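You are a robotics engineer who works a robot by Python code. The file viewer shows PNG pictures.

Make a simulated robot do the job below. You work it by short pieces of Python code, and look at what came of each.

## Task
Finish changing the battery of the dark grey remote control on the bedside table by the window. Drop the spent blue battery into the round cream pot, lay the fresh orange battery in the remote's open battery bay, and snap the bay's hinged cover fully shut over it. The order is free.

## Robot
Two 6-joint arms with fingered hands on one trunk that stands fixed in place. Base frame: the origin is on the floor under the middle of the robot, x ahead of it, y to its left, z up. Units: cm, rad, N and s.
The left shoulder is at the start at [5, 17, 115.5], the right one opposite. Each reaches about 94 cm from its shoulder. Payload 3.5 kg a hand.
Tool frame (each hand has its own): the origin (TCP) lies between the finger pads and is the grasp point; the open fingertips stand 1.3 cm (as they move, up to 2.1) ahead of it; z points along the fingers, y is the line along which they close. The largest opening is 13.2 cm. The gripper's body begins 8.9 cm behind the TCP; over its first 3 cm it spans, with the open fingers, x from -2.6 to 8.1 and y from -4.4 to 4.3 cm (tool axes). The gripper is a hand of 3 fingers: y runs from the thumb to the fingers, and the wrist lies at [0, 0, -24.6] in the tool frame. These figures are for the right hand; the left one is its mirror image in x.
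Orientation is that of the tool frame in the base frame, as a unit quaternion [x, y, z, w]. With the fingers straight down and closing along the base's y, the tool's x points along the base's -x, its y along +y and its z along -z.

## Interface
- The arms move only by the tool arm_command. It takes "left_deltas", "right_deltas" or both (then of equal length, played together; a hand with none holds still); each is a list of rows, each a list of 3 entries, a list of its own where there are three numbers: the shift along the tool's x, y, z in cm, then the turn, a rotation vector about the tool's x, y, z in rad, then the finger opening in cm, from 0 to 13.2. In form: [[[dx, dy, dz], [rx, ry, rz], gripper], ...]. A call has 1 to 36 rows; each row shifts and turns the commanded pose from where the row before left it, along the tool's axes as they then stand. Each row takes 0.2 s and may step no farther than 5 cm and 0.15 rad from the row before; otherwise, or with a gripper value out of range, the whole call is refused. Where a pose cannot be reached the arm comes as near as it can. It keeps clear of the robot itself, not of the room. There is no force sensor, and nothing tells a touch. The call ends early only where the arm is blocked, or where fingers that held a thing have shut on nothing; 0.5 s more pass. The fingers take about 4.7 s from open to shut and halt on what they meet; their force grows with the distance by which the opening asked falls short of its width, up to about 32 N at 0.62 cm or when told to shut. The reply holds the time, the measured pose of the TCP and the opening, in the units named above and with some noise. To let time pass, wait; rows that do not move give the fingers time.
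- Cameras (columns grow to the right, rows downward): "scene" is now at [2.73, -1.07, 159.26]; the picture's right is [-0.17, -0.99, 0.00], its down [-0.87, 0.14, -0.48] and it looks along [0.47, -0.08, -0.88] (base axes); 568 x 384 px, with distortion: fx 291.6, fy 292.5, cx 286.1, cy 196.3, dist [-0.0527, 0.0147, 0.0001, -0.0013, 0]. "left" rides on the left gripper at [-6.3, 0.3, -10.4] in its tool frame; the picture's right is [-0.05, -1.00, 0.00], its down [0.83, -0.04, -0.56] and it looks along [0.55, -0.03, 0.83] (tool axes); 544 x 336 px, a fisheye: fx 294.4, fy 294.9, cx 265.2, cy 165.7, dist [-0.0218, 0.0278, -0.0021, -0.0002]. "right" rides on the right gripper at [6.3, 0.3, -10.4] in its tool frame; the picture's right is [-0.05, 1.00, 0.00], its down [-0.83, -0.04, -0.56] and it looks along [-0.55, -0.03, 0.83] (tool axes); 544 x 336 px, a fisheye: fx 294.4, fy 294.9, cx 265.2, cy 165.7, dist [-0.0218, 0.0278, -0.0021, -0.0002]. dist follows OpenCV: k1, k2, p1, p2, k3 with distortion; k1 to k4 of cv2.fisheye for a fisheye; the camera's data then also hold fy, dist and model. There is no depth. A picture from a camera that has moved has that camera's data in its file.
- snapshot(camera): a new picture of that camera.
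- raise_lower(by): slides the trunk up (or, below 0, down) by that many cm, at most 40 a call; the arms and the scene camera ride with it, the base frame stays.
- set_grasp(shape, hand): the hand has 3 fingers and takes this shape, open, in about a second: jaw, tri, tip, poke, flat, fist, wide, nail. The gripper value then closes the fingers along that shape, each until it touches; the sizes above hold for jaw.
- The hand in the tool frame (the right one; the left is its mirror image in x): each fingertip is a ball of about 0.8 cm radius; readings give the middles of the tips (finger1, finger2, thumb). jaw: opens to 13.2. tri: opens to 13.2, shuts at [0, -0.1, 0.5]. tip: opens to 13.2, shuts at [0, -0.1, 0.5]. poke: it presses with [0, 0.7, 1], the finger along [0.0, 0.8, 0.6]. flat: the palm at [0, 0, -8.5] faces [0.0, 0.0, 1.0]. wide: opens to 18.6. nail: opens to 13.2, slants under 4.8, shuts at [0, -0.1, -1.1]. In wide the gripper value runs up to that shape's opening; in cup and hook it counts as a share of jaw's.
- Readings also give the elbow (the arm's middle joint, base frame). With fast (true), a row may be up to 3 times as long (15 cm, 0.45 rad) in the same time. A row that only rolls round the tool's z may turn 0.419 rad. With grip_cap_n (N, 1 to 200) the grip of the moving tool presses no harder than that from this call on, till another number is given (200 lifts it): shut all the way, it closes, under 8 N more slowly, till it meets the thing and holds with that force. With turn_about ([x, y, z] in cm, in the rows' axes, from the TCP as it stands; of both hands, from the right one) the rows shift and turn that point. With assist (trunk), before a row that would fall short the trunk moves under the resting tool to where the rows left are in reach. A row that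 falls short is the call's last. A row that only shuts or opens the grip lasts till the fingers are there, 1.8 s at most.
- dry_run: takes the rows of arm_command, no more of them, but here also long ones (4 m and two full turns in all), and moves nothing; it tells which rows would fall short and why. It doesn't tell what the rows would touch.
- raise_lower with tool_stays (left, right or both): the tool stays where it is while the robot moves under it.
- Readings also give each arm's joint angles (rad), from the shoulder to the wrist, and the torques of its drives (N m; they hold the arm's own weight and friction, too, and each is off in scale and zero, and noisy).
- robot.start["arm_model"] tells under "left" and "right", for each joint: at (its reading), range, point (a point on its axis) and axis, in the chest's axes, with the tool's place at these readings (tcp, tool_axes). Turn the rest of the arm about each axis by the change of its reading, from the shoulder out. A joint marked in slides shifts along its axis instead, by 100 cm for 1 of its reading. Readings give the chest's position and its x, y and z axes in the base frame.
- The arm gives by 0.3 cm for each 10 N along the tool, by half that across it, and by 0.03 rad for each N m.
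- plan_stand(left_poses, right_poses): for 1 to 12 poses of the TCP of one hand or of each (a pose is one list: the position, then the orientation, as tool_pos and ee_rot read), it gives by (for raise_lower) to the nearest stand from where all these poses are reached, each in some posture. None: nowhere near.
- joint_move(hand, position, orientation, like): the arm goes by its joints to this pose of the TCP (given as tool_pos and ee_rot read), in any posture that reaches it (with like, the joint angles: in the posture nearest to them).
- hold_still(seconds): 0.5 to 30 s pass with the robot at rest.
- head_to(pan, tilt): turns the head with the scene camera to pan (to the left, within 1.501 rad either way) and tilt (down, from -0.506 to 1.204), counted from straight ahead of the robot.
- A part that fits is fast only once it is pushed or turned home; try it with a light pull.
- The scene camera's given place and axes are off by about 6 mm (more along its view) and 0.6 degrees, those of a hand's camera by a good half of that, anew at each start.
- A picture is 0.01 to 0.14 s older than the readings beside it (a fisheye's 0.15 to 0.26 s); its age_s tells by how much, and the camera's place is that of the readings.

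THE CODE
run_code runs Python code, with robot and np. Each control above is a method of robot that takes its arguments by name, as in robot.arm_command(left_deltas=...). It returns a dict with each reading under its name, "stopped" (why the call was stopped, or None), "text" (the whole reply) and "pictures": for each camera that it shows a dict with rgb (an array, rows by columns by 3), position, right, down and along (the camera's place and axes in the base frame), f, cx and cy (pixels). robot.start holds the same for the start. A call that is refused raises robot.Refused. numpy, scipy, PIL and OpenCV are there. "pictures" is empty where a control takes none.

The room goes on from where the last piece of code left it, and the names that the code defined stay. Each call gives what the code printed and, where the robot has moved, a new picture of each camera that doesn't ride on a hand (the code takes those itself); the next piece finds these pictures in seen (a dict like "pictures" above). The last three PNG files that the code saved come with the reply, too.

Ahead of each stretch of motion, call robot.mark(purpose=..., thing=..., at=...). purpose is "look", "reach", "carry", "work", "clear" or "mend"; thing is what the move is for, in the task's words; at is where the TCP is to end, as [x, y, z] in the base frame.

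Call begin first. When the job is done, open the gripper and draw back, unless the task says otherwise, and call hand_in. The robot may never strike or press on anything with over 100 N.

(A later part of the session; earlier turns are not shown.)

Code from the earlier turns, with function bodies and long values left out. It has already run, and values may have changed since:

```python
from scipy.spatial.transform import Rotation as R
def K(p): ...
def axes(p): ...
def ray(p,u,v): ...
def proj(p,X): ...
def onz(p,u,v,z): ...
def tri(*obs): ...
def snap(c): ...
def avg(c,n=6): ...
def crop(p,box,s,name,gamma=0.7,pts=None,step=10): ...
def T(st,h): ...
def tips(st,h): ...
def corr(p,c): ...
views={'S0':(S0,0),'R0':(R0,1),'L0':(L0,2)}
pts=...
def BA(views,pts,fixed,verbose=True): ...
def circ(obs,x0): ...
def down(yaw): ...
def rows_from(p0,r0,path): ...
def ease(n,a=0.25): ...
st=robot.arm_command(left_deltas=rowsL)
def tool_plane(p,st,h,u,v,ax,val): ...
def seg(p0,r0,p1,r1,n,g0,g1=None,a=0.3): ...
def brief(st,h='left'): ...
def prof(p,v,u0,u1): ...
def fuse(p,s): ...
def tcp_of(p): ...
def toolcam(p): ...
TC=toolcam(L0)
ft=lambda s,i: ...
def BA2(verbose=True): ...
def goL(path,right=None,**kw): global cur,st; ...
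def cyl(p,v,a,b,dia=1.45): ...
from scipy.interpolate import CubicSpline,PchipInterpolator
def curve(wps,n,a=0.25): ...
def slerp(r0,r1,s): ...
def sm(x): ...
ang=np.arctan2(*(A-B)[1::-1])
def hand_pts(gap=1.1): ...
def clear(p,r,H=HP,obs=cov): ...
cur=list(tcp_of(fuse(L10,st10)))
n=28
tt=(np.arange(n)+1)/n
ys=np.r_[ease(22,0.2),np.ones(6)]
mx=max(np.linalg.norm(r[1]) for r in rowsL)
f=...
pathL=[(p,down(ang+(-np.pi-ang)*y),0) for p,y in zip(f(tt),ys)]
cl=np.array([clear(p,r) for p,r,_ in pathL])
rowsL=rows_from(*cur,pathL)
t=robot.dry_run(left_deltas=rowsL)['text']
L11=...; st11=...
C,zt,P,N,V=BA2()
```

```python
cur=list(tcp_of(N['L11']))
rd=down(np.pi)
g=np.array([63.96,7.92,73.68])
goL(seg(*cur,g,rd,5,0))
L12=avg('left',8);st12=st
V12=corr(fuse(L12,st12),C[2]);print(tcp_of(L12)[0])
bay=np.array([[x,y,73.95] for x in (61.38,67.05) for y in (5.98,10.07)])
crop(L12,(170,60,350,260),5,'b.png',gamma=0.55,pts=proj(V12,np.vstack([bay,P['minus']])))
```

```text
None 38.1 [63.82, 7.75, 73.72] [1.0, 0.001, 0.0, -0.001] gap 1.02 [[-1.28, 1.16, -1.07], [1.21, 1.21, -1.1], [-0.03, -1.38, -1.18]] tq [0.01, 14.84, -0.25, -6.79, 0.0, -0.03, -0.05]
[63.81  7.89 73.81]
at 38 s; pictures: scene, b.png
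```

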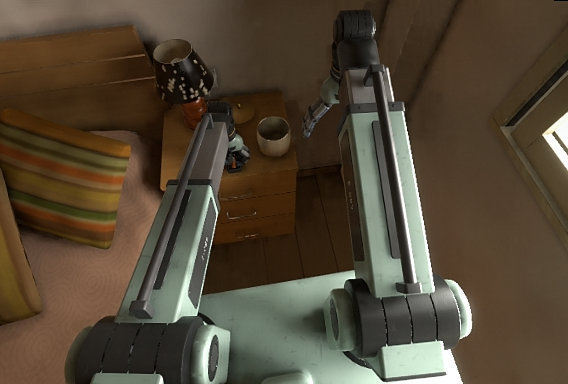

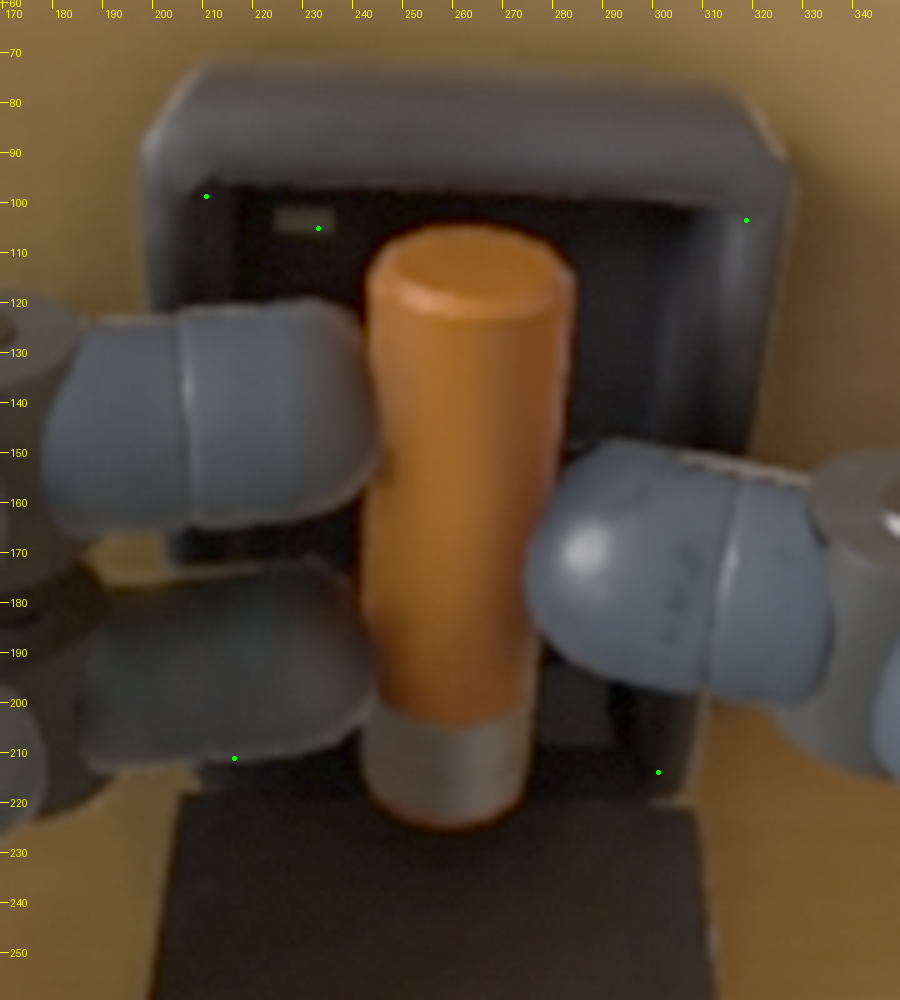

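```python
robot.mark(purpose='clear',thing='fresh orange battery, laid in the bay',at=[63.9,7.9,73.7])
cur=list(tcp_of(fuse(L12,st12)))
goL([(cur[0],cur[1],1.9),(cur[0],cur[1],1.9)])
L13=avg('left',8);st13=st
crop(L13,(170,60,350,260),5,'b.png',gamma=0.55)
```

```text
None 39.3 [63.84, 7.77, 73.77] [1.0, 0.001, 0.0, -0.001] gap 1.77 [[-1.31, 1.64, -1.12], [1.18, 1.66, -1.06], [-0.03, -1.78, -1.25]] tq [0.14, 14.34, -0.16, -6.99, 0.01, 0.02, -0.02]
at 39 s; pictures: scene, b.png
```

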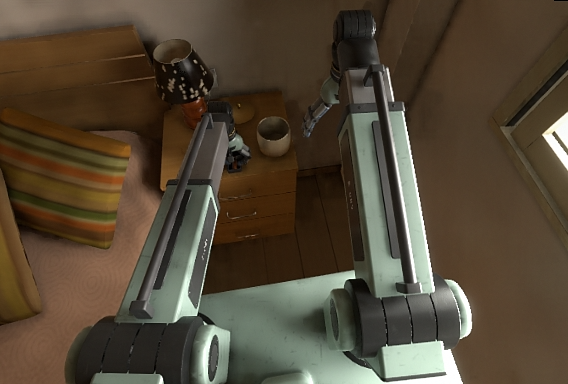

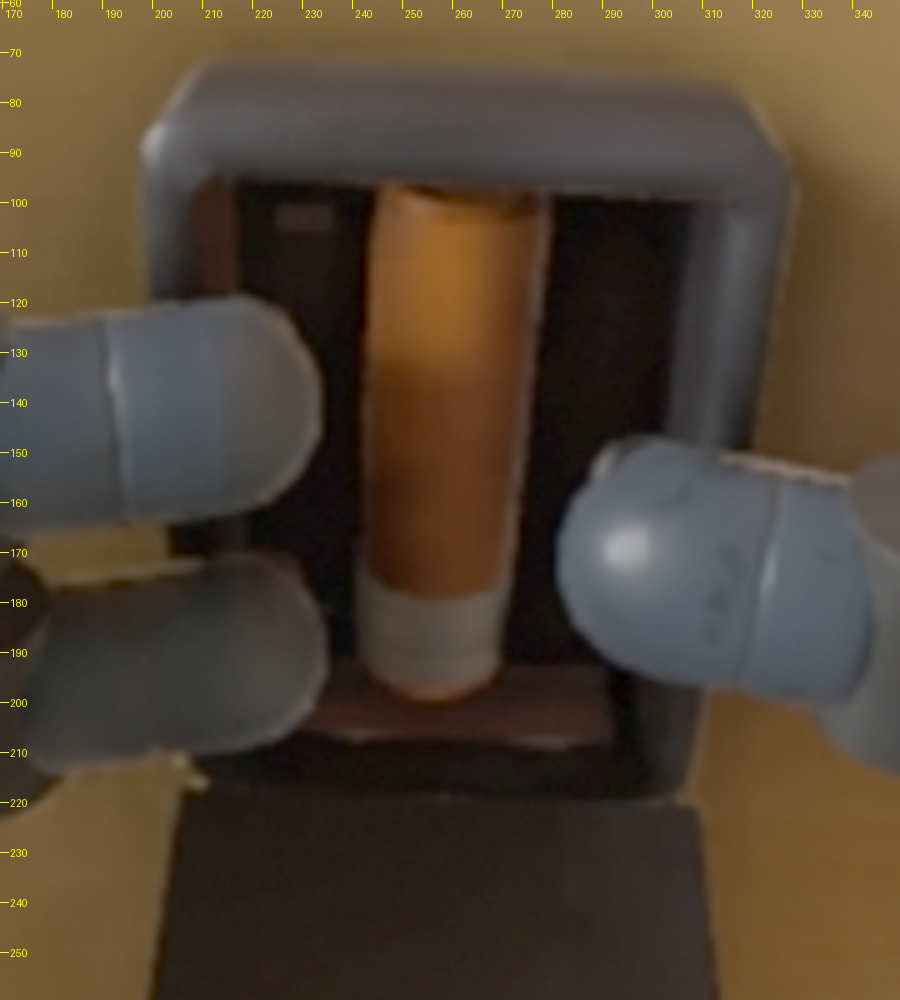

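```python
robot.mark(purpose='reach',thing="the bay's hinged cover",at=[71.5,8.8,78.3])
cur=list(tcp_of(fuse(L13,st13)))
n=16
ps_,s_=curve([cur[0],[63.9,8.0,78],[64.7,8.2,81.6],[67.2,8.5,83.1],[70.2,8.8,82.8],[71.8,8.8,81],[71.7,8.8,78.3]],n,0.2)
pathL=[(p,rd,1.9 if i<3 else 0) for i,p in enumerate(ps_)]
cov=np.array([[67.3+1.08*s+t_,y,74.1+6.73*s] for s in np.linspace(0,1.1,20) for y in np.linspace(5.5,10.55,12) for t_ in (0,.3)])
cl=np.array([clear(p,r,hand_pts(1.0),cov) for p,r,_ in pathL]);print(cl)
rowsL=rows_from(*cur,pathL)
t=robot.dry_run(left_deltas=rowsL)['text'];print(t)
if 'every row is in reach' in t and cl.min()>0.45:
    goL(pathL,grip_cap_n=200)
    L14=avg('left',8);st14=st
    V14=corr(fuse(L14,st14),C[2]);print(tcp_of(L14)[0])
    crop(L14,(0,0,544,336),2,'a.png',pts=proj(V14,np.vstack([bay,P['ctl'],P['ctr'],P['red']])),step=20)
    S14=avg('scene');crop(S14,(195,105,285,185),11,'b.png')
```

```text
[1.54 1.66 1.85 2.04 2.16 2.09 1.96 1.8  1.82 1.74 1.55 1.22 0.97 0.77 0.66 0.64]
every row is in reach
left fingertips at the last pose, as now bent (base frame): [[70.5, 7.1, 79.3], [72.9, 7.1, 79.3], [71.7, 10.6, 79.4]]
None 43.1 [71.77, 8.64, 78.33] [1.0, -0.003, 0.0, -0.001] gap 0.0 [[-1.17, 0.32, -1.07], [1.17, 0.42, -1.16], [0.05, -0.63, -1.35]] tq [0.18, 15.83, -0.14, -4.4, 0.03, 0.08, -0.02]
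[71.79  8.82 78.33]
at 43 s; pictures: scene, a.png, b.png
```

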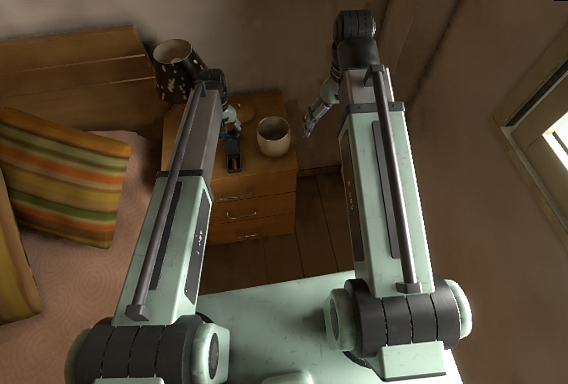

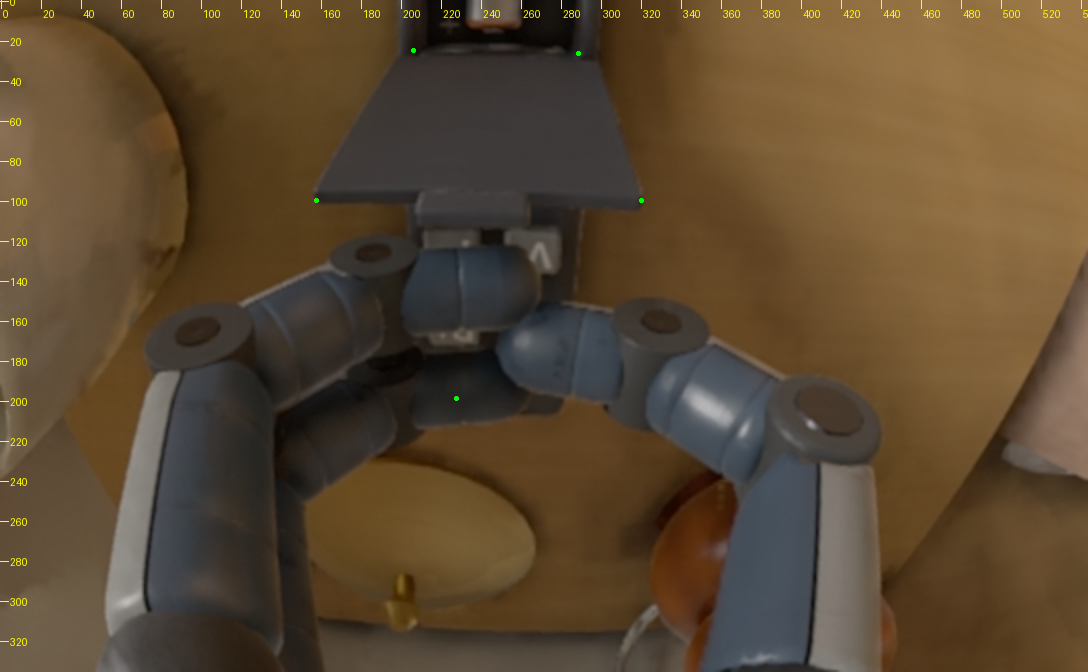

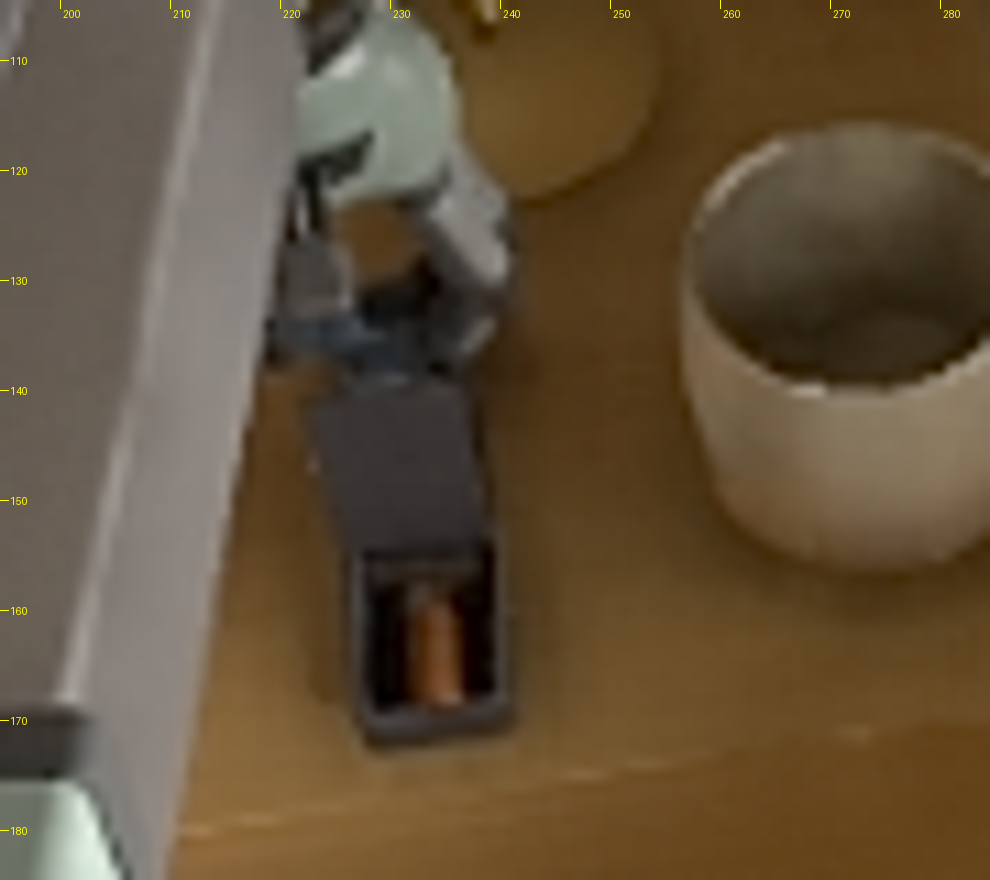

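```python
robot.mark(purpose='work',thing="the bay's hinged cover",at=[63.2,8.5,73.9])
cur=list(tcp_of(fuse(L14,st14)))
H=np.array([67.3,8.2,74.1]); F1=np.array([-1.2,0.37,-1.1])
def arc(th,rho=5.3):
    t=np.radians(th); c=H+rho*np.array([-np.cos(t),0,np.sin(t)])+1.02*np.array([np.sin(t),0,np.cos(t)])
    r=R.from_euler('y',np.radians(-9)*np.clip((80-th)/65,0,1))*rd
    return (c-r.apply(F1),r,0)
print([arc(t)[0] for t in (100,80,50,10,0)]); p,r,_=arc(0); print(p+r.apply(np.array(st['left_fingertips'])))
pathL=[(np.array([71.3,8.68,78.3]),rd,0),(np.array([70.7,8.6,78.3]),rd,0)]+[arc(t,5.4) for t in (96,90,83,76,69,62,56,52)]
goL(pathL)
L15=avg('left',8);st15=st
V15=corr(fuse(L15,st15),C[2]);print(tcp_of(L15)[0])
crop(L15,(0,0,544,336),2,'a.png',pts=proj(V15,np.vstack([bay,P['red']])),step=20)
S15=avg('scene');crop(S15,(195,105,285,185),11,'b.png')
```

```text
[array([70.42,  8.57, 78.04]), array([68.58,  8.57, 78.4 ]), array([65.95,  8.57, 77.81]), array([63.61,  8.57, 75.13]), array([63.36,  8.57, 74.22])]
[[62.03  8.25 75.1 ]
 [64.33  8.15 75.55]
 [63.2   9.2  75.56]]
None 45.6 [66.01, 8.58, 77.96] [0.999, 0.001, 0.032, 0.001] gap 0.0 [[-1.17, 0.32, -1.07], [1.24, 0.27, -1.06], [0.05, -0.63, -1.35]] tq [0.12, 14.01, -0.34, -5.17, 0.11, 0.18, -0.08]
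[66.1   8.53 77.9 ]
at 47 s; pictures: scene, a.png, b.png
```

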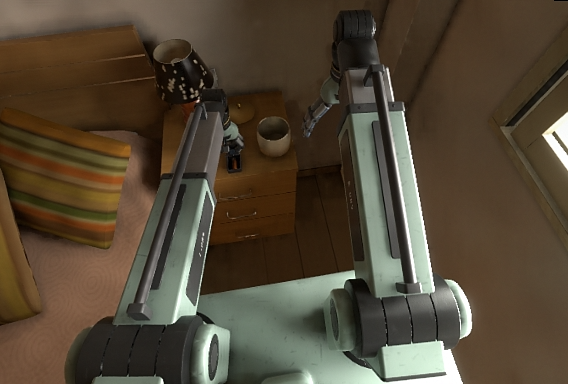

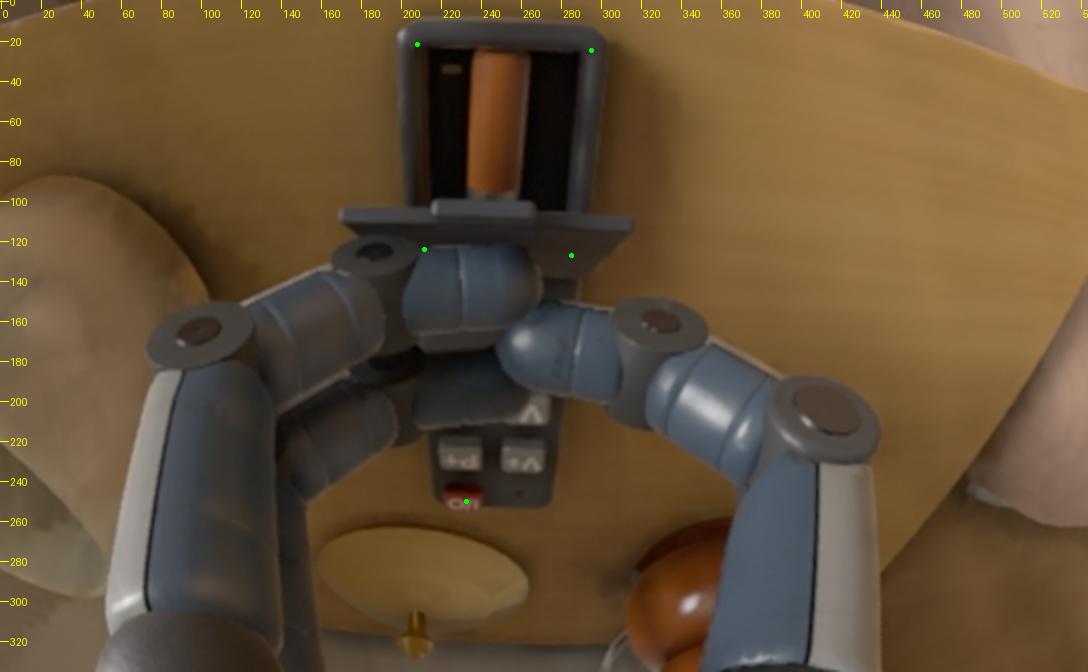

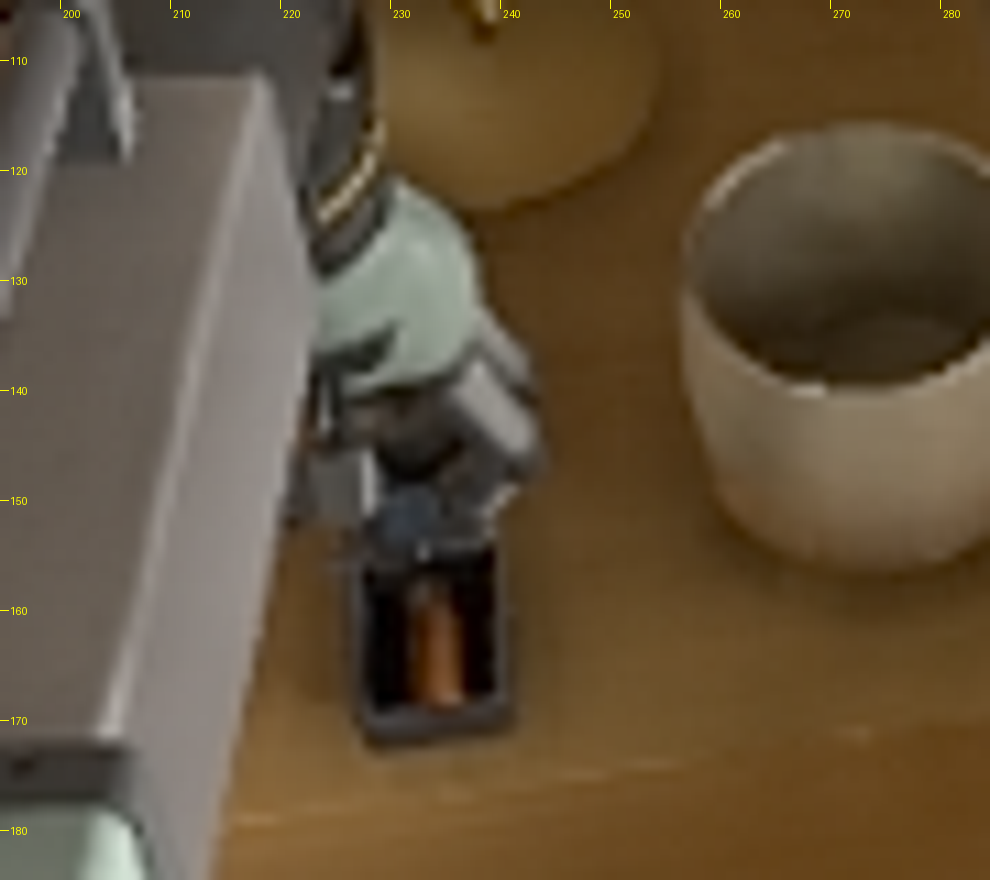

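```python
cur=list(tcp_of(fuse(L15,st15)))
pathL=[arc(t,5.35) for t in (48,42,35,28,21,15,10,6,3,1)]
goL(pathL)
L16=avg('left',8);st16=st
V16=corr(fuse(L16,st16),C[2]);print(tcp_of(L16)[0])
crop(L16,(150,40,370,240),5,'a.png',gamma=0.55,pts=proj(V16,np.vstack([bay])))
S16=avg('scene');crop(S16,(195,105,285,185),11,'b.png')
R16=avg('right');crop(R16,(410,85,480,145),14,'c.png',gamma=0.55)
```

```text
None 51.7 [63.32, 8.6, 74.18] [0.997, 0.001, 0.078, 0.0] gap 0.0 [[-1.17, 0.32, -1.07], [1.24, 0.27, -1.06], [0.05, -0.63, -1.35]] tq [-0.13, 13.21, -0.25, -6.8, 0.02, 0.08, -0.01]
[63.22  8.68 74.18]
at 54 s; pictures: scene, a.png, b.png, c.png
```

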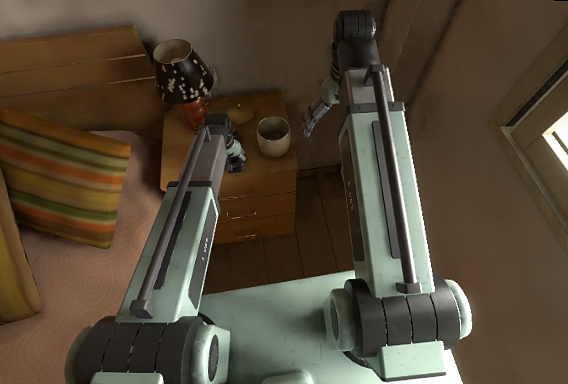

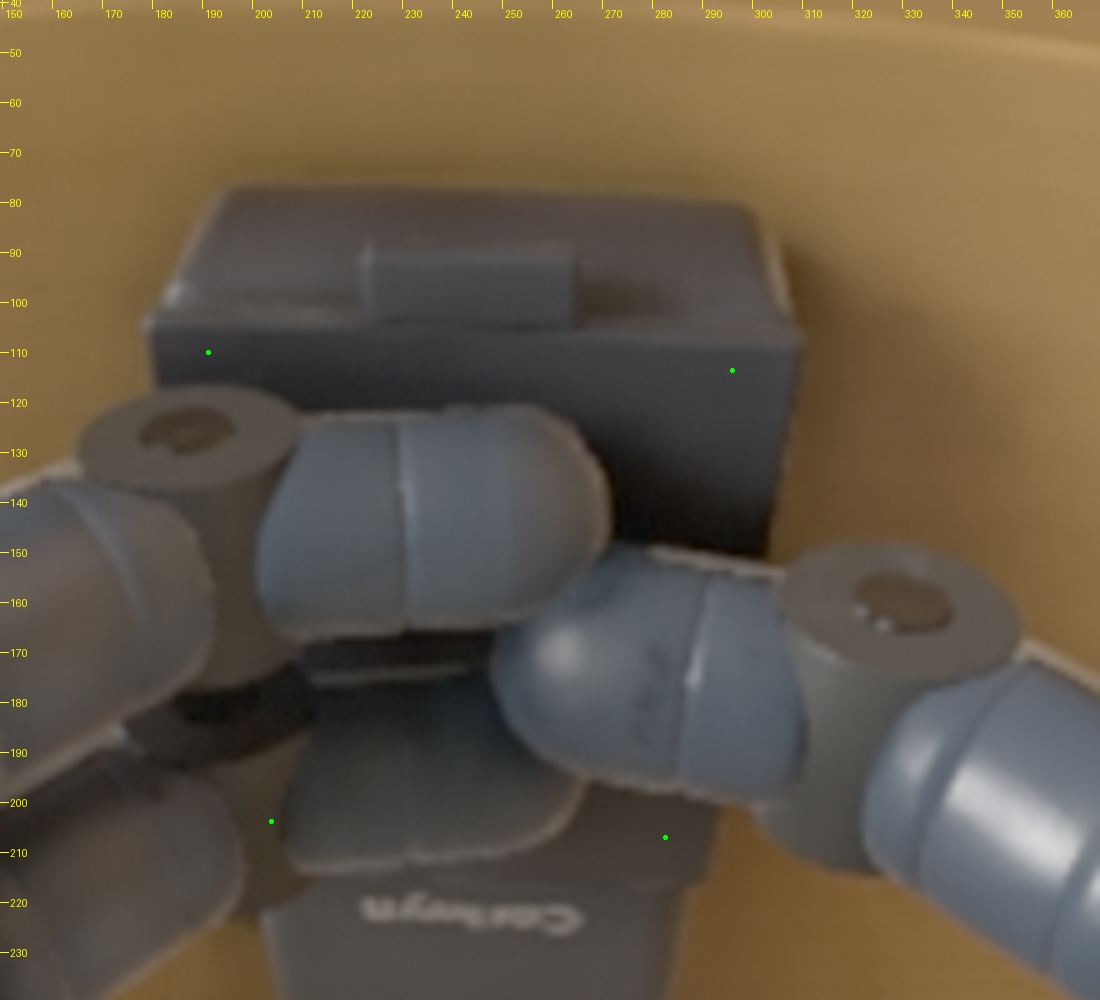

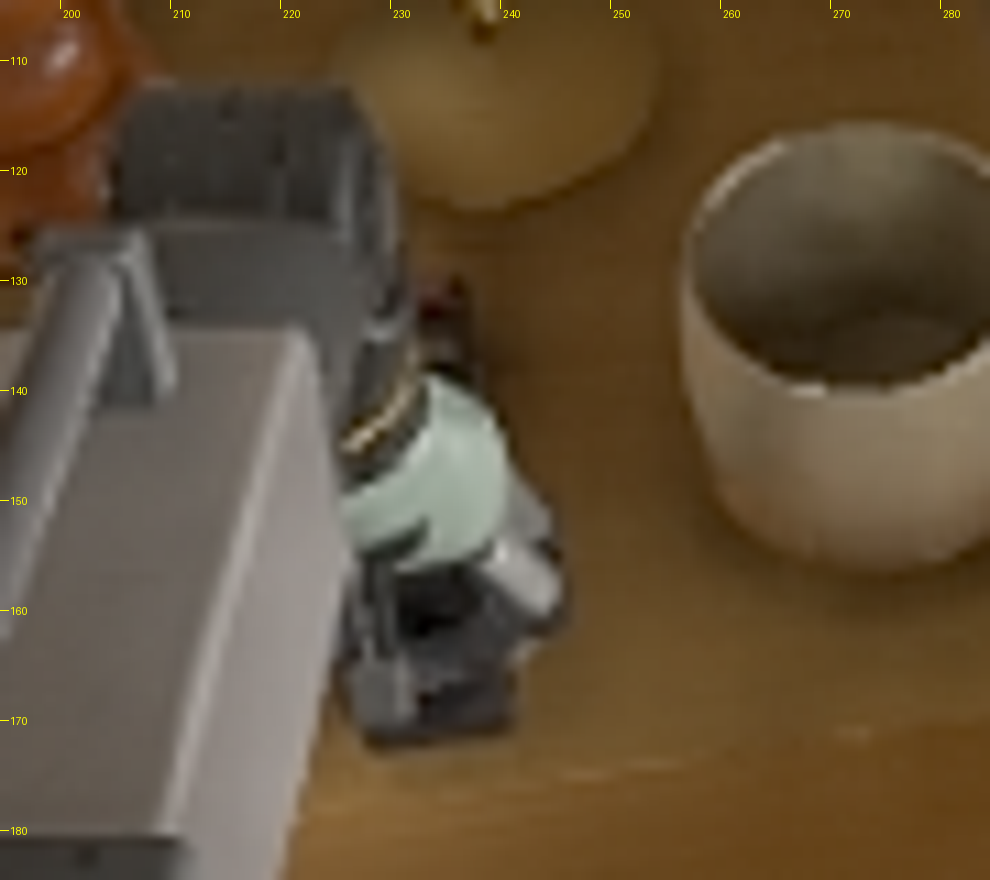

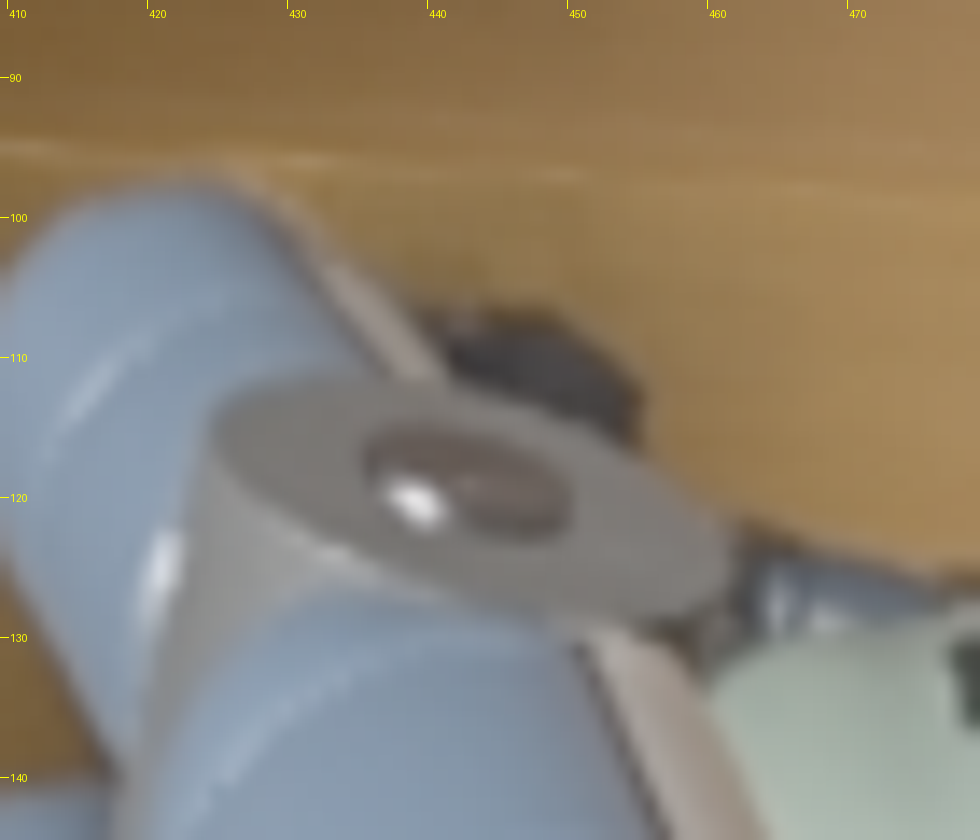

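```python
cur=list(tcp_of(fuse(L16,st16)))
p0,r0=cur
goL([(p0+[0,0,-dz],r0,0) for dz in (0.15,0.3,0.45)])
L17=avg('left',8);st17=st
V17=corr(fuse(L17,st17),C[2]);print(tcp_of(L17)[0])
crop(L17,(150,40,370,240),5,'a.png',gamma=0.55,pts=proj(V17,np.vstack([bay])))
```

```text
None 56.9 [63.25, 8.48, 74.16] [0.997, 0.001, 0.077, 0.001] gap 0.0 [[-1.22, 0.29, -1.2], [1.24, 0.27, -1.06], [0.05, -0.63, -1.35]] tq [1.36, 9.47, -0.17, -5.26, -0.38, 0.16, -0.09]
[63.34  8.53 74.14]
at 57 s; pictures: scene, a.png
```

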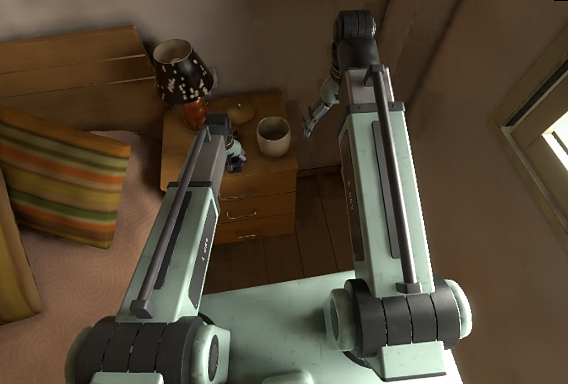

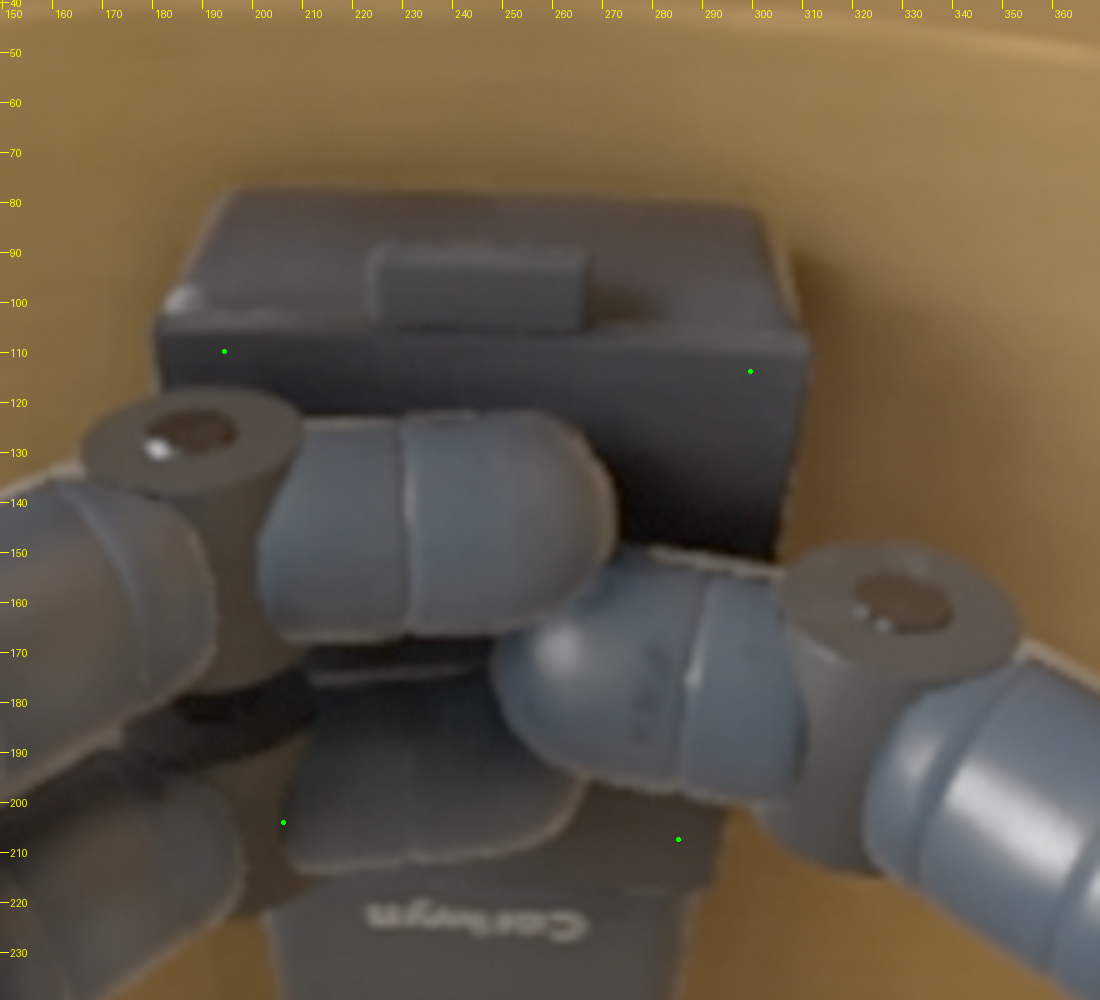

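```python
p0,r0=cur
goL([(p0+[0,0,-dz],r0,0) for dz in (0.17,0.34,0.5)])
L18=avg('left',8);st18=st
V18=corr(fuse(L18,st18),C[2]);print(tcp_of(L18)[0])
crop(L18,(150,40,370,240),5,'a.png',gamma=0.55,pts=proj(V18,np.vstack([bay])))
```

```text
None 58.2 [63.3, 8.45, 73.66] [0.997, 0.002, 0.076, 0.001] gap 0.0 [[-1.25, -0.01, -1.54], [1.29, 0.11, -1.28], [0.03, -0.16, -1.61]] tq [2.06, 6.65, -0.05, -4.77, -0.87, -0.04, -0.12]
[63.24  8.6  73.67]
at 59 s; pictures: scene, a.png
```

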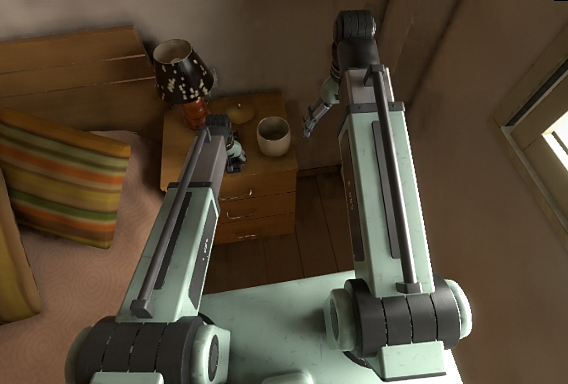

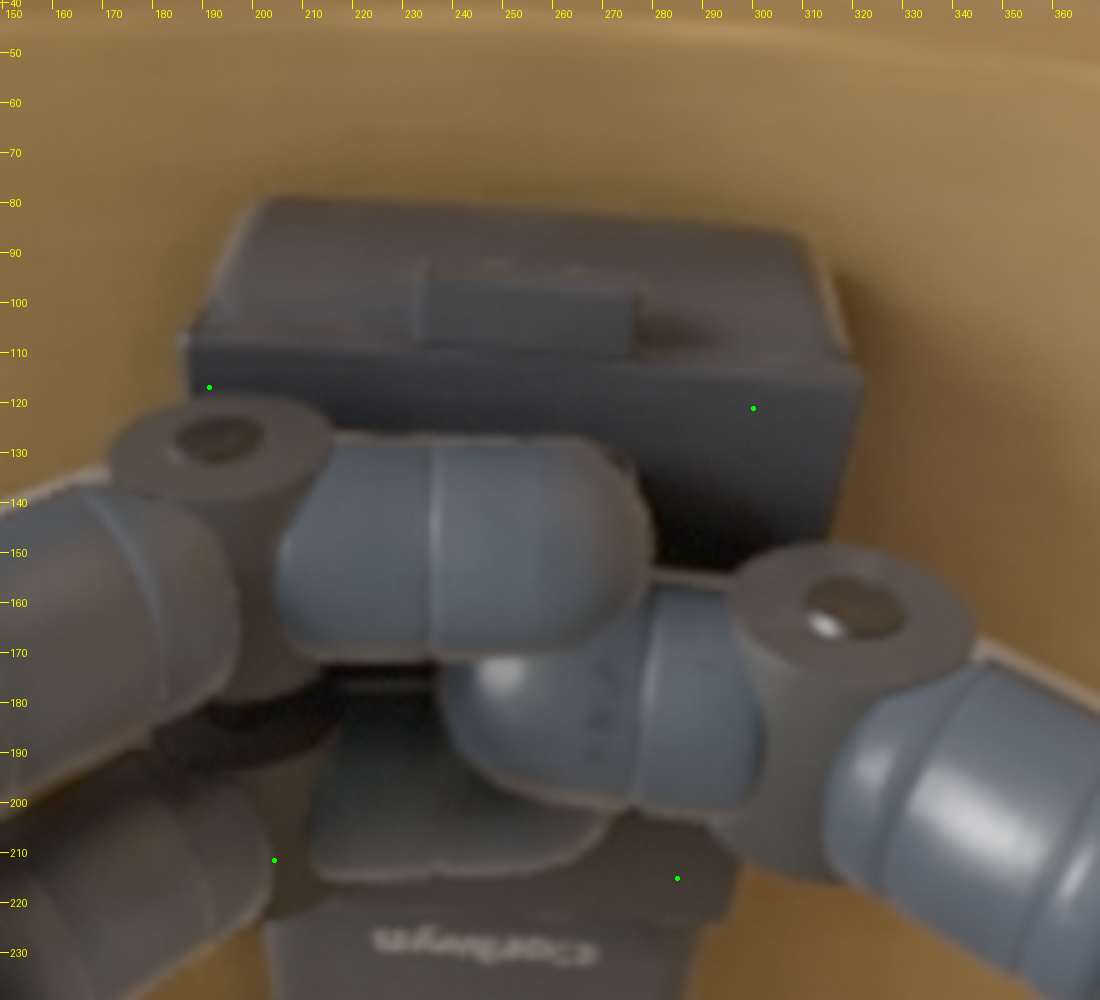

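```python
crop(L16,(170,70,320,130),8,'a.png',gamma=0.5)
crop(L14,(145,0,335,125),6,'b.png',gamma=0.5)
crop(L15,(160,0,325,145),7,'c.png',gamma=0.5)
```

```text
at 59 s; pictures: a.png, b.png, c.png
```

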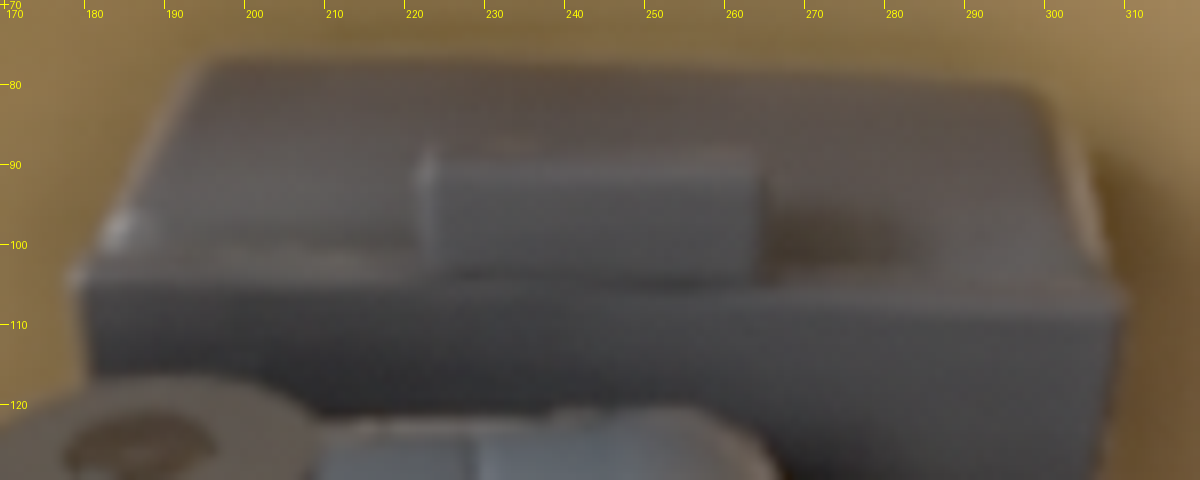

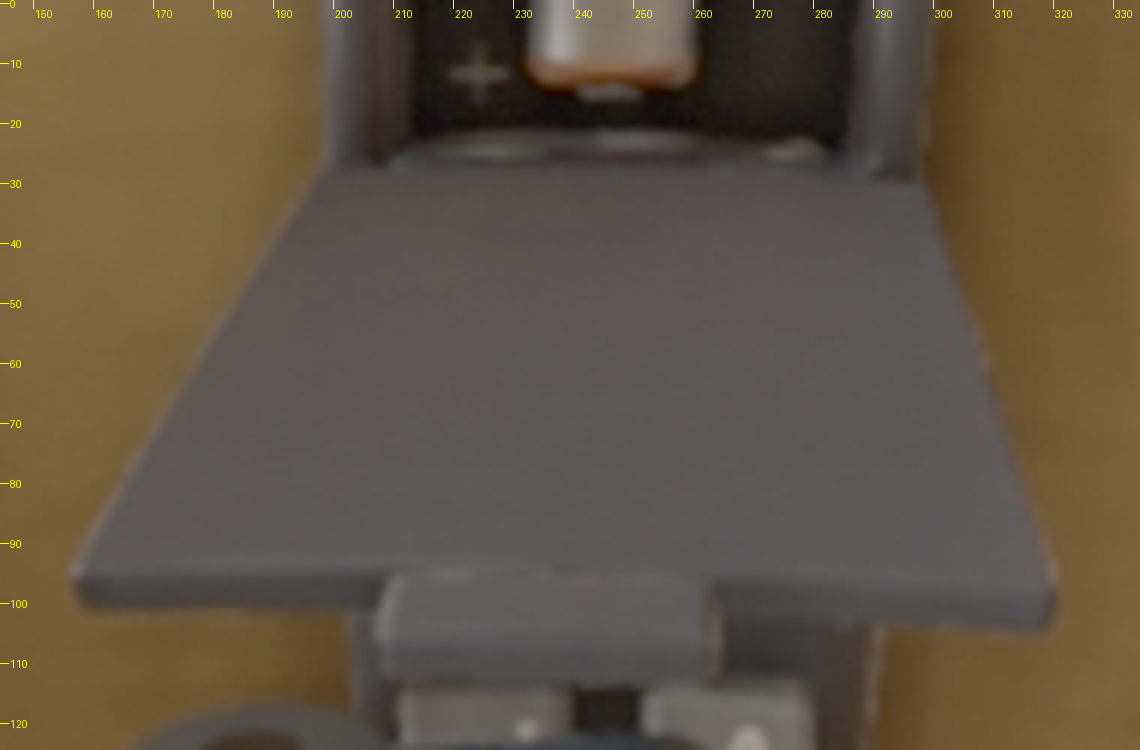

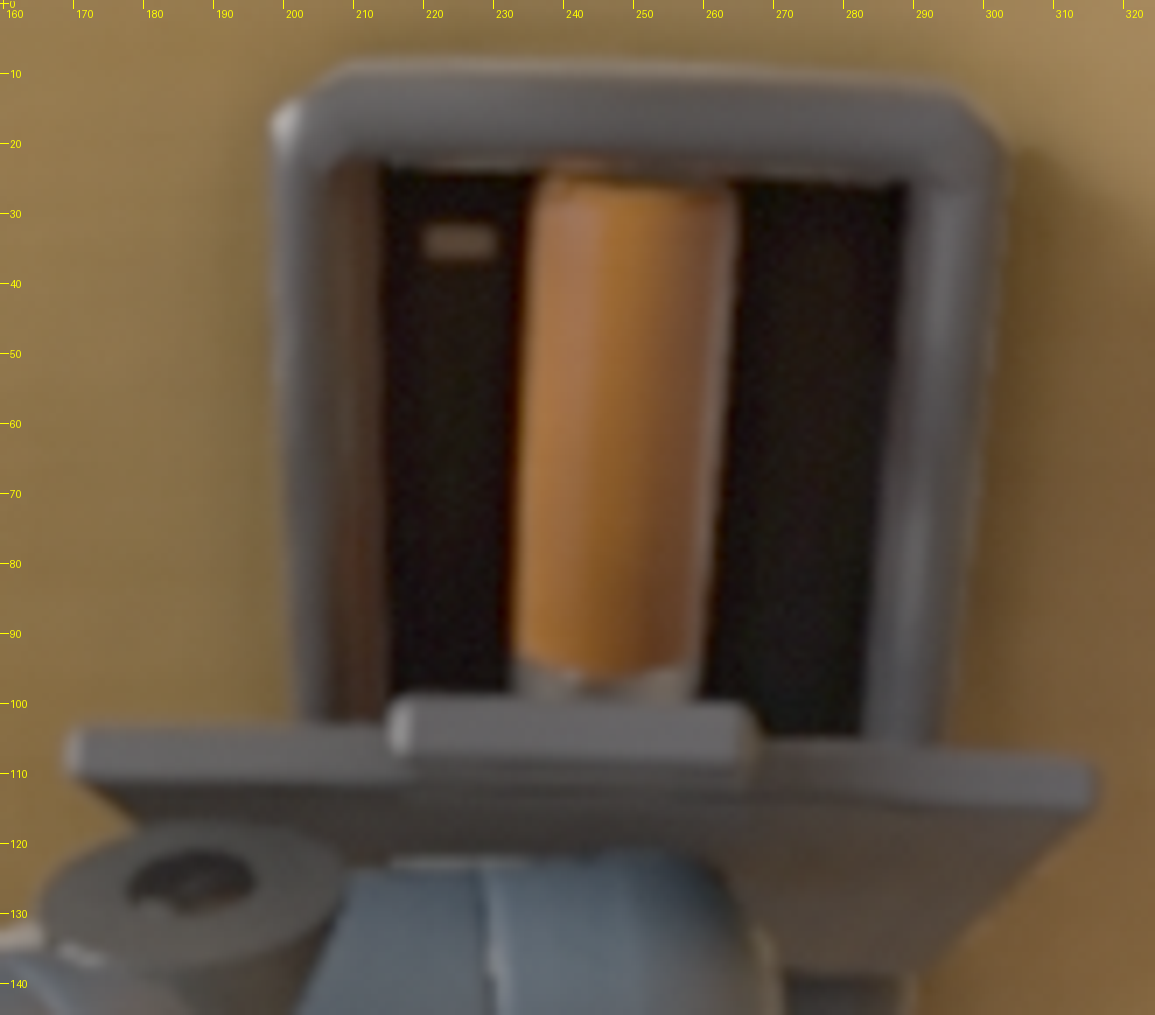

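```python
def bar(p,a,b,W=4.95):
    o,d1=ray(p,*a);_,d2=ray(p,*b)
    A=d1/-d1[2];B=d2/-d2[2]; h=W/np.linalg.norm(A-B); return o+h*(A+B)/2, round(float(np.degrees(np.arctan2(-(B-A)[0],(B-A)[1]))),1)
for n_,p,a,b in [('open end L14',V14,(156.3,97),(320.5,100.3)),('open end L11',V['L11'],(194.5,313),(316.8,317)),('hinge L14',V14,(199.3,27),(298,29.5)),('hinge L12',V12,(205.5,218.5),(308.5,222)),('half end L15',V15,(168.7,107),(316.7,112)),('body L15',V15,(198.3,40),(302.5,43.5)),('body L12',V12,(197.7,92),(328.5,97)),('shut end L16',V16,(178.2,104),(310.3,107.5)),('shut end L17',V17,(180,105),(312,109)),('shut end L18',V18,(185.3,107.7),(322.3,115.5))]:
    print(n_,bar(p,a,b))
for n_,p,uv in [('L11',V['L11'],(263,62)),('L12',V12,(262,72.8)),('L15',V15,(250,8.3)),('L16',V16,(247,77)),('L17',V17,(249,77.7)),('L18',V18,(256,81))]: print('bottom edge',n_,onz(p,*uv,72.15))
for s in (st16,st17,st18): print(tips(s,'left'))
print(onz(V16,290.5,216,74.2),onz(V17,292,217.5,74.2),onz(V18,294.5,224,74.2))
```

```text
open end L14 (array([68.39,  8.07, 80.74]), 0.1)
open end L11 (array([68.45,  8.08, 80.71]), 0.1)
hinge L14 (array([67.18,  8.07, 73.85]), -0.2)
hinge L12 (array([67.26,  7.95, 74.28]), 0.0)
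half end L15 (array([63.27,  7.98, 79.38]), 0.1)
body L15 (array([62.23,  7.99, 74.19]), 0.1)
body L12 (array([61.12,  7.95, 73.89]), 0.4)
shut end L16 (array([60.9 ,  8.05, 74.26]), 0.6)
shut end L17 (array([60.97,  7.99, 74.24]), 0.4)
shut end L18 (array([60.86,  8.33, 74.2 ]), -1.0)
bottom edge L11 [60.93  7.96 72.15]
bottom edge L12 [60.82  7.88 72.15]
bottom edge L15 [60.92  7.85 72.15]
bottom edge L16 [60.78  8.07 72.15]
bottom edge L17 [60.82  8.02 72.15]
bottom edge L18 [60.7   8.34 72.15]
[[62.    8.28 75.06]
 [64.38  8.33 75.42]
 [63.16  9.23 75.52]]
[[61.86  8.19 75.16]
 [64.31  8.21 75.4 ]
 [63.09  9.11 75.5 ]]
[[61.83  8.46 74.99]
 [64.38  8.35 75.12]
 [63.08  8.61 75.26]]
[67.47 10.52 74.2 ] [67.57 10.47 74.2 ] [67.45 10.59 74.2 ]
at 59 s; pictures: none, as the robot has not moved
```

```python
robot.mark(purpose='clear',thing="the remote's shut cover",at=[55,22,90])
p0,r0=cur
n=16
tt=(np.arange(n)+1)/n
f=PchipInterpolator([0,.15,.3,.65,1],np.array([p0,p0+[0,0,1.0],p0+[0,0,2.6],[62,12.5,78.3],[60.3,16.5,80.3]]))
pathL=[(p,slerp(r0,rd,sm((t-.3)/.7)),0 if i<3 else 13.2) for i,(p,t) in enumerate(zip(f(tt),tt))]
goL(pathL)
L19=avg('left',10);st19=st
V19=corr(fuse(L19,st19),C[2]);print(tcp_of(L19)[0])
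crop(L19,(0,0,544,336),2,'a.png',step=20)
crop(L19,(95,85,235,225),7,'b.png',gamma=0.5)
```

```text
None 62.6 [60.17, 16.34, 80.35] [1.0, 0.0, 0.003, 0.0] gap 12.98 [[-1.19, 7.39, 0.42], [1.15, 7.35, 0.54], [0.01, -7.46, 0.38]] tq [0.18, 13.53, -0.24, -4.4, -0.07, -0.07, -0.04]
[60.24 16.34 80.25]
at 63 s; pictures: scene, a.png, b.png
```

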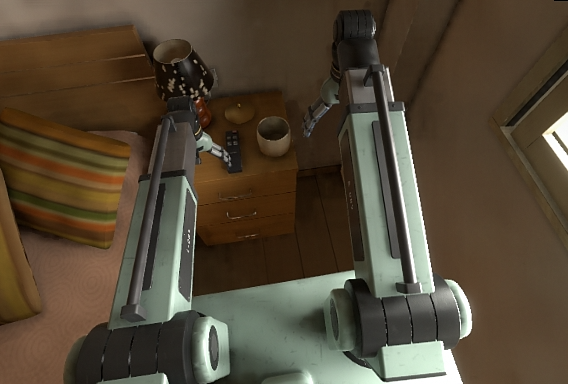

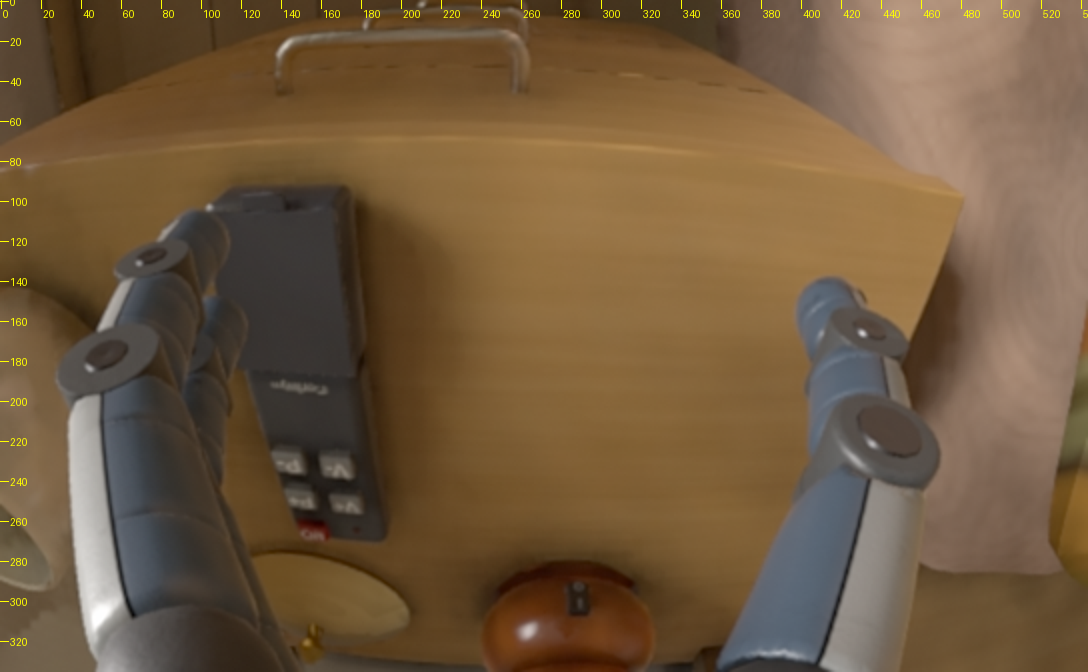

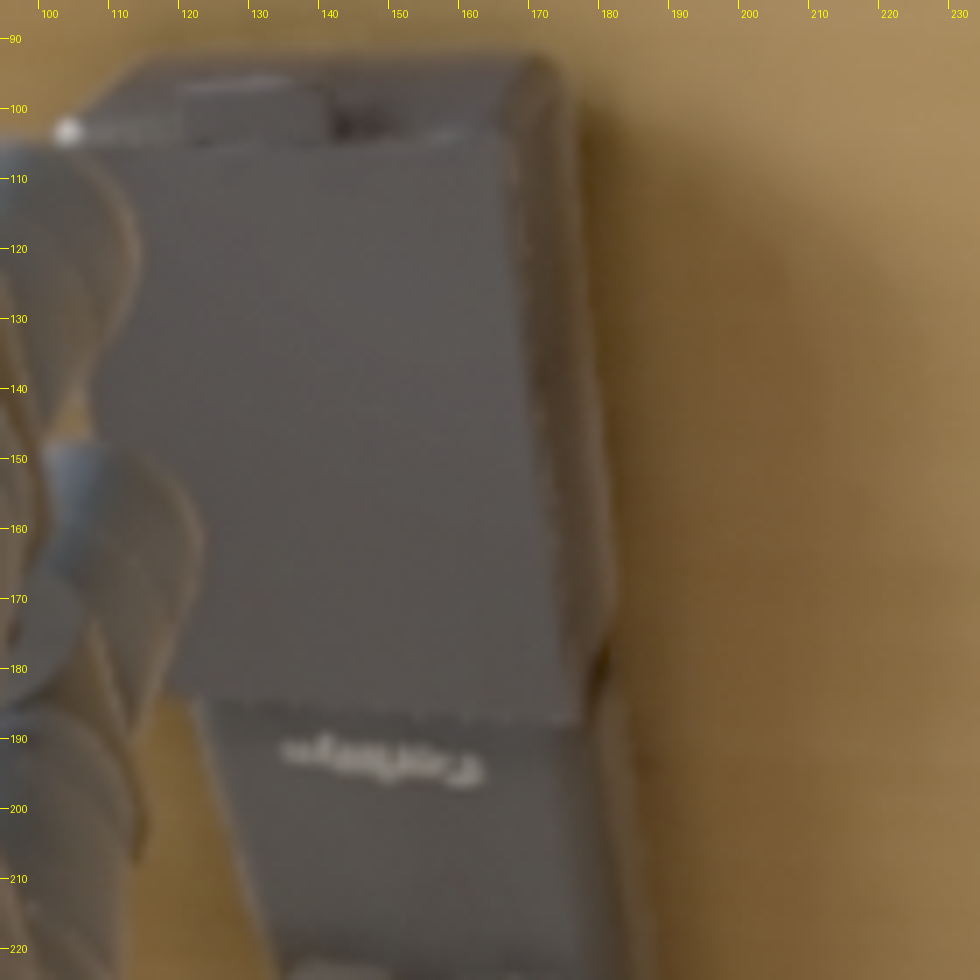

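```python
a,b=onz(V19,175.8,101,72.25),onz(V19,182.6,166,72.25);print(a,b,np.degrees(np.arctan2(*(b-a)[1::-1])))
nn=np.cross(b-a,[0,0,1])
for uv in [(165.8,106),(170,145),(175.3,187)]:
    o,d=ray(V19,*uv); print(o+d*((a-o)@nn)/(d@nn))
print(bar(V19,(103,104.5),(166.5,104)),bar(V19,(118,183.5),(176,188)))
print(tri((V19,166,104.3),(V18,321.5,116)),tri((V19,175.5,188),(V18,294.5,224)))
```

```text
[61.22 10.6  72.25] [66.66 10.58 72.25] -0.1471636231350906
[60.64 10.6  74.48]
[63.4  10.59 74.55]
[66.77 10.58 74.75]
(array([61.06,  7.71, 73.11]), -0.7) (array([67.47,  7.86, 73.95]), -1.2)
(array([60.52, 10.66, 74.69]), [0.08, 0.08]) (array([67.04, 10.51, 74.51]), [0.02, 0.02])
at 63 s; pictures: none, as the robot has not moved
```

```python
cur=list(tcp_of(fuse(L19,st19)))
goL(seg(*cur,[54,24,91],rd,8,13.2))
S20=avg('scene');crop(S20,(140,30,320,200),6,'a.png',step=20)
L20=avg('left');crop(L20,(0,0,544,336),2,'b.png',step=20)
```

```text
None 64.7 [53.94, 24.08, 90.88] [1.0, 0.0, 0.001, -0.001] gap 12.98 [[-1.19, 7.39, 0.42], [1.15, 7.35, 0.54], [0.01, -7.46, 0.38]] tq [0.05, 12.34, -0.11, -0.23, -0.09, -0.08, -0.01]
at 65 s; pictures: scene, a.png, b.png
```

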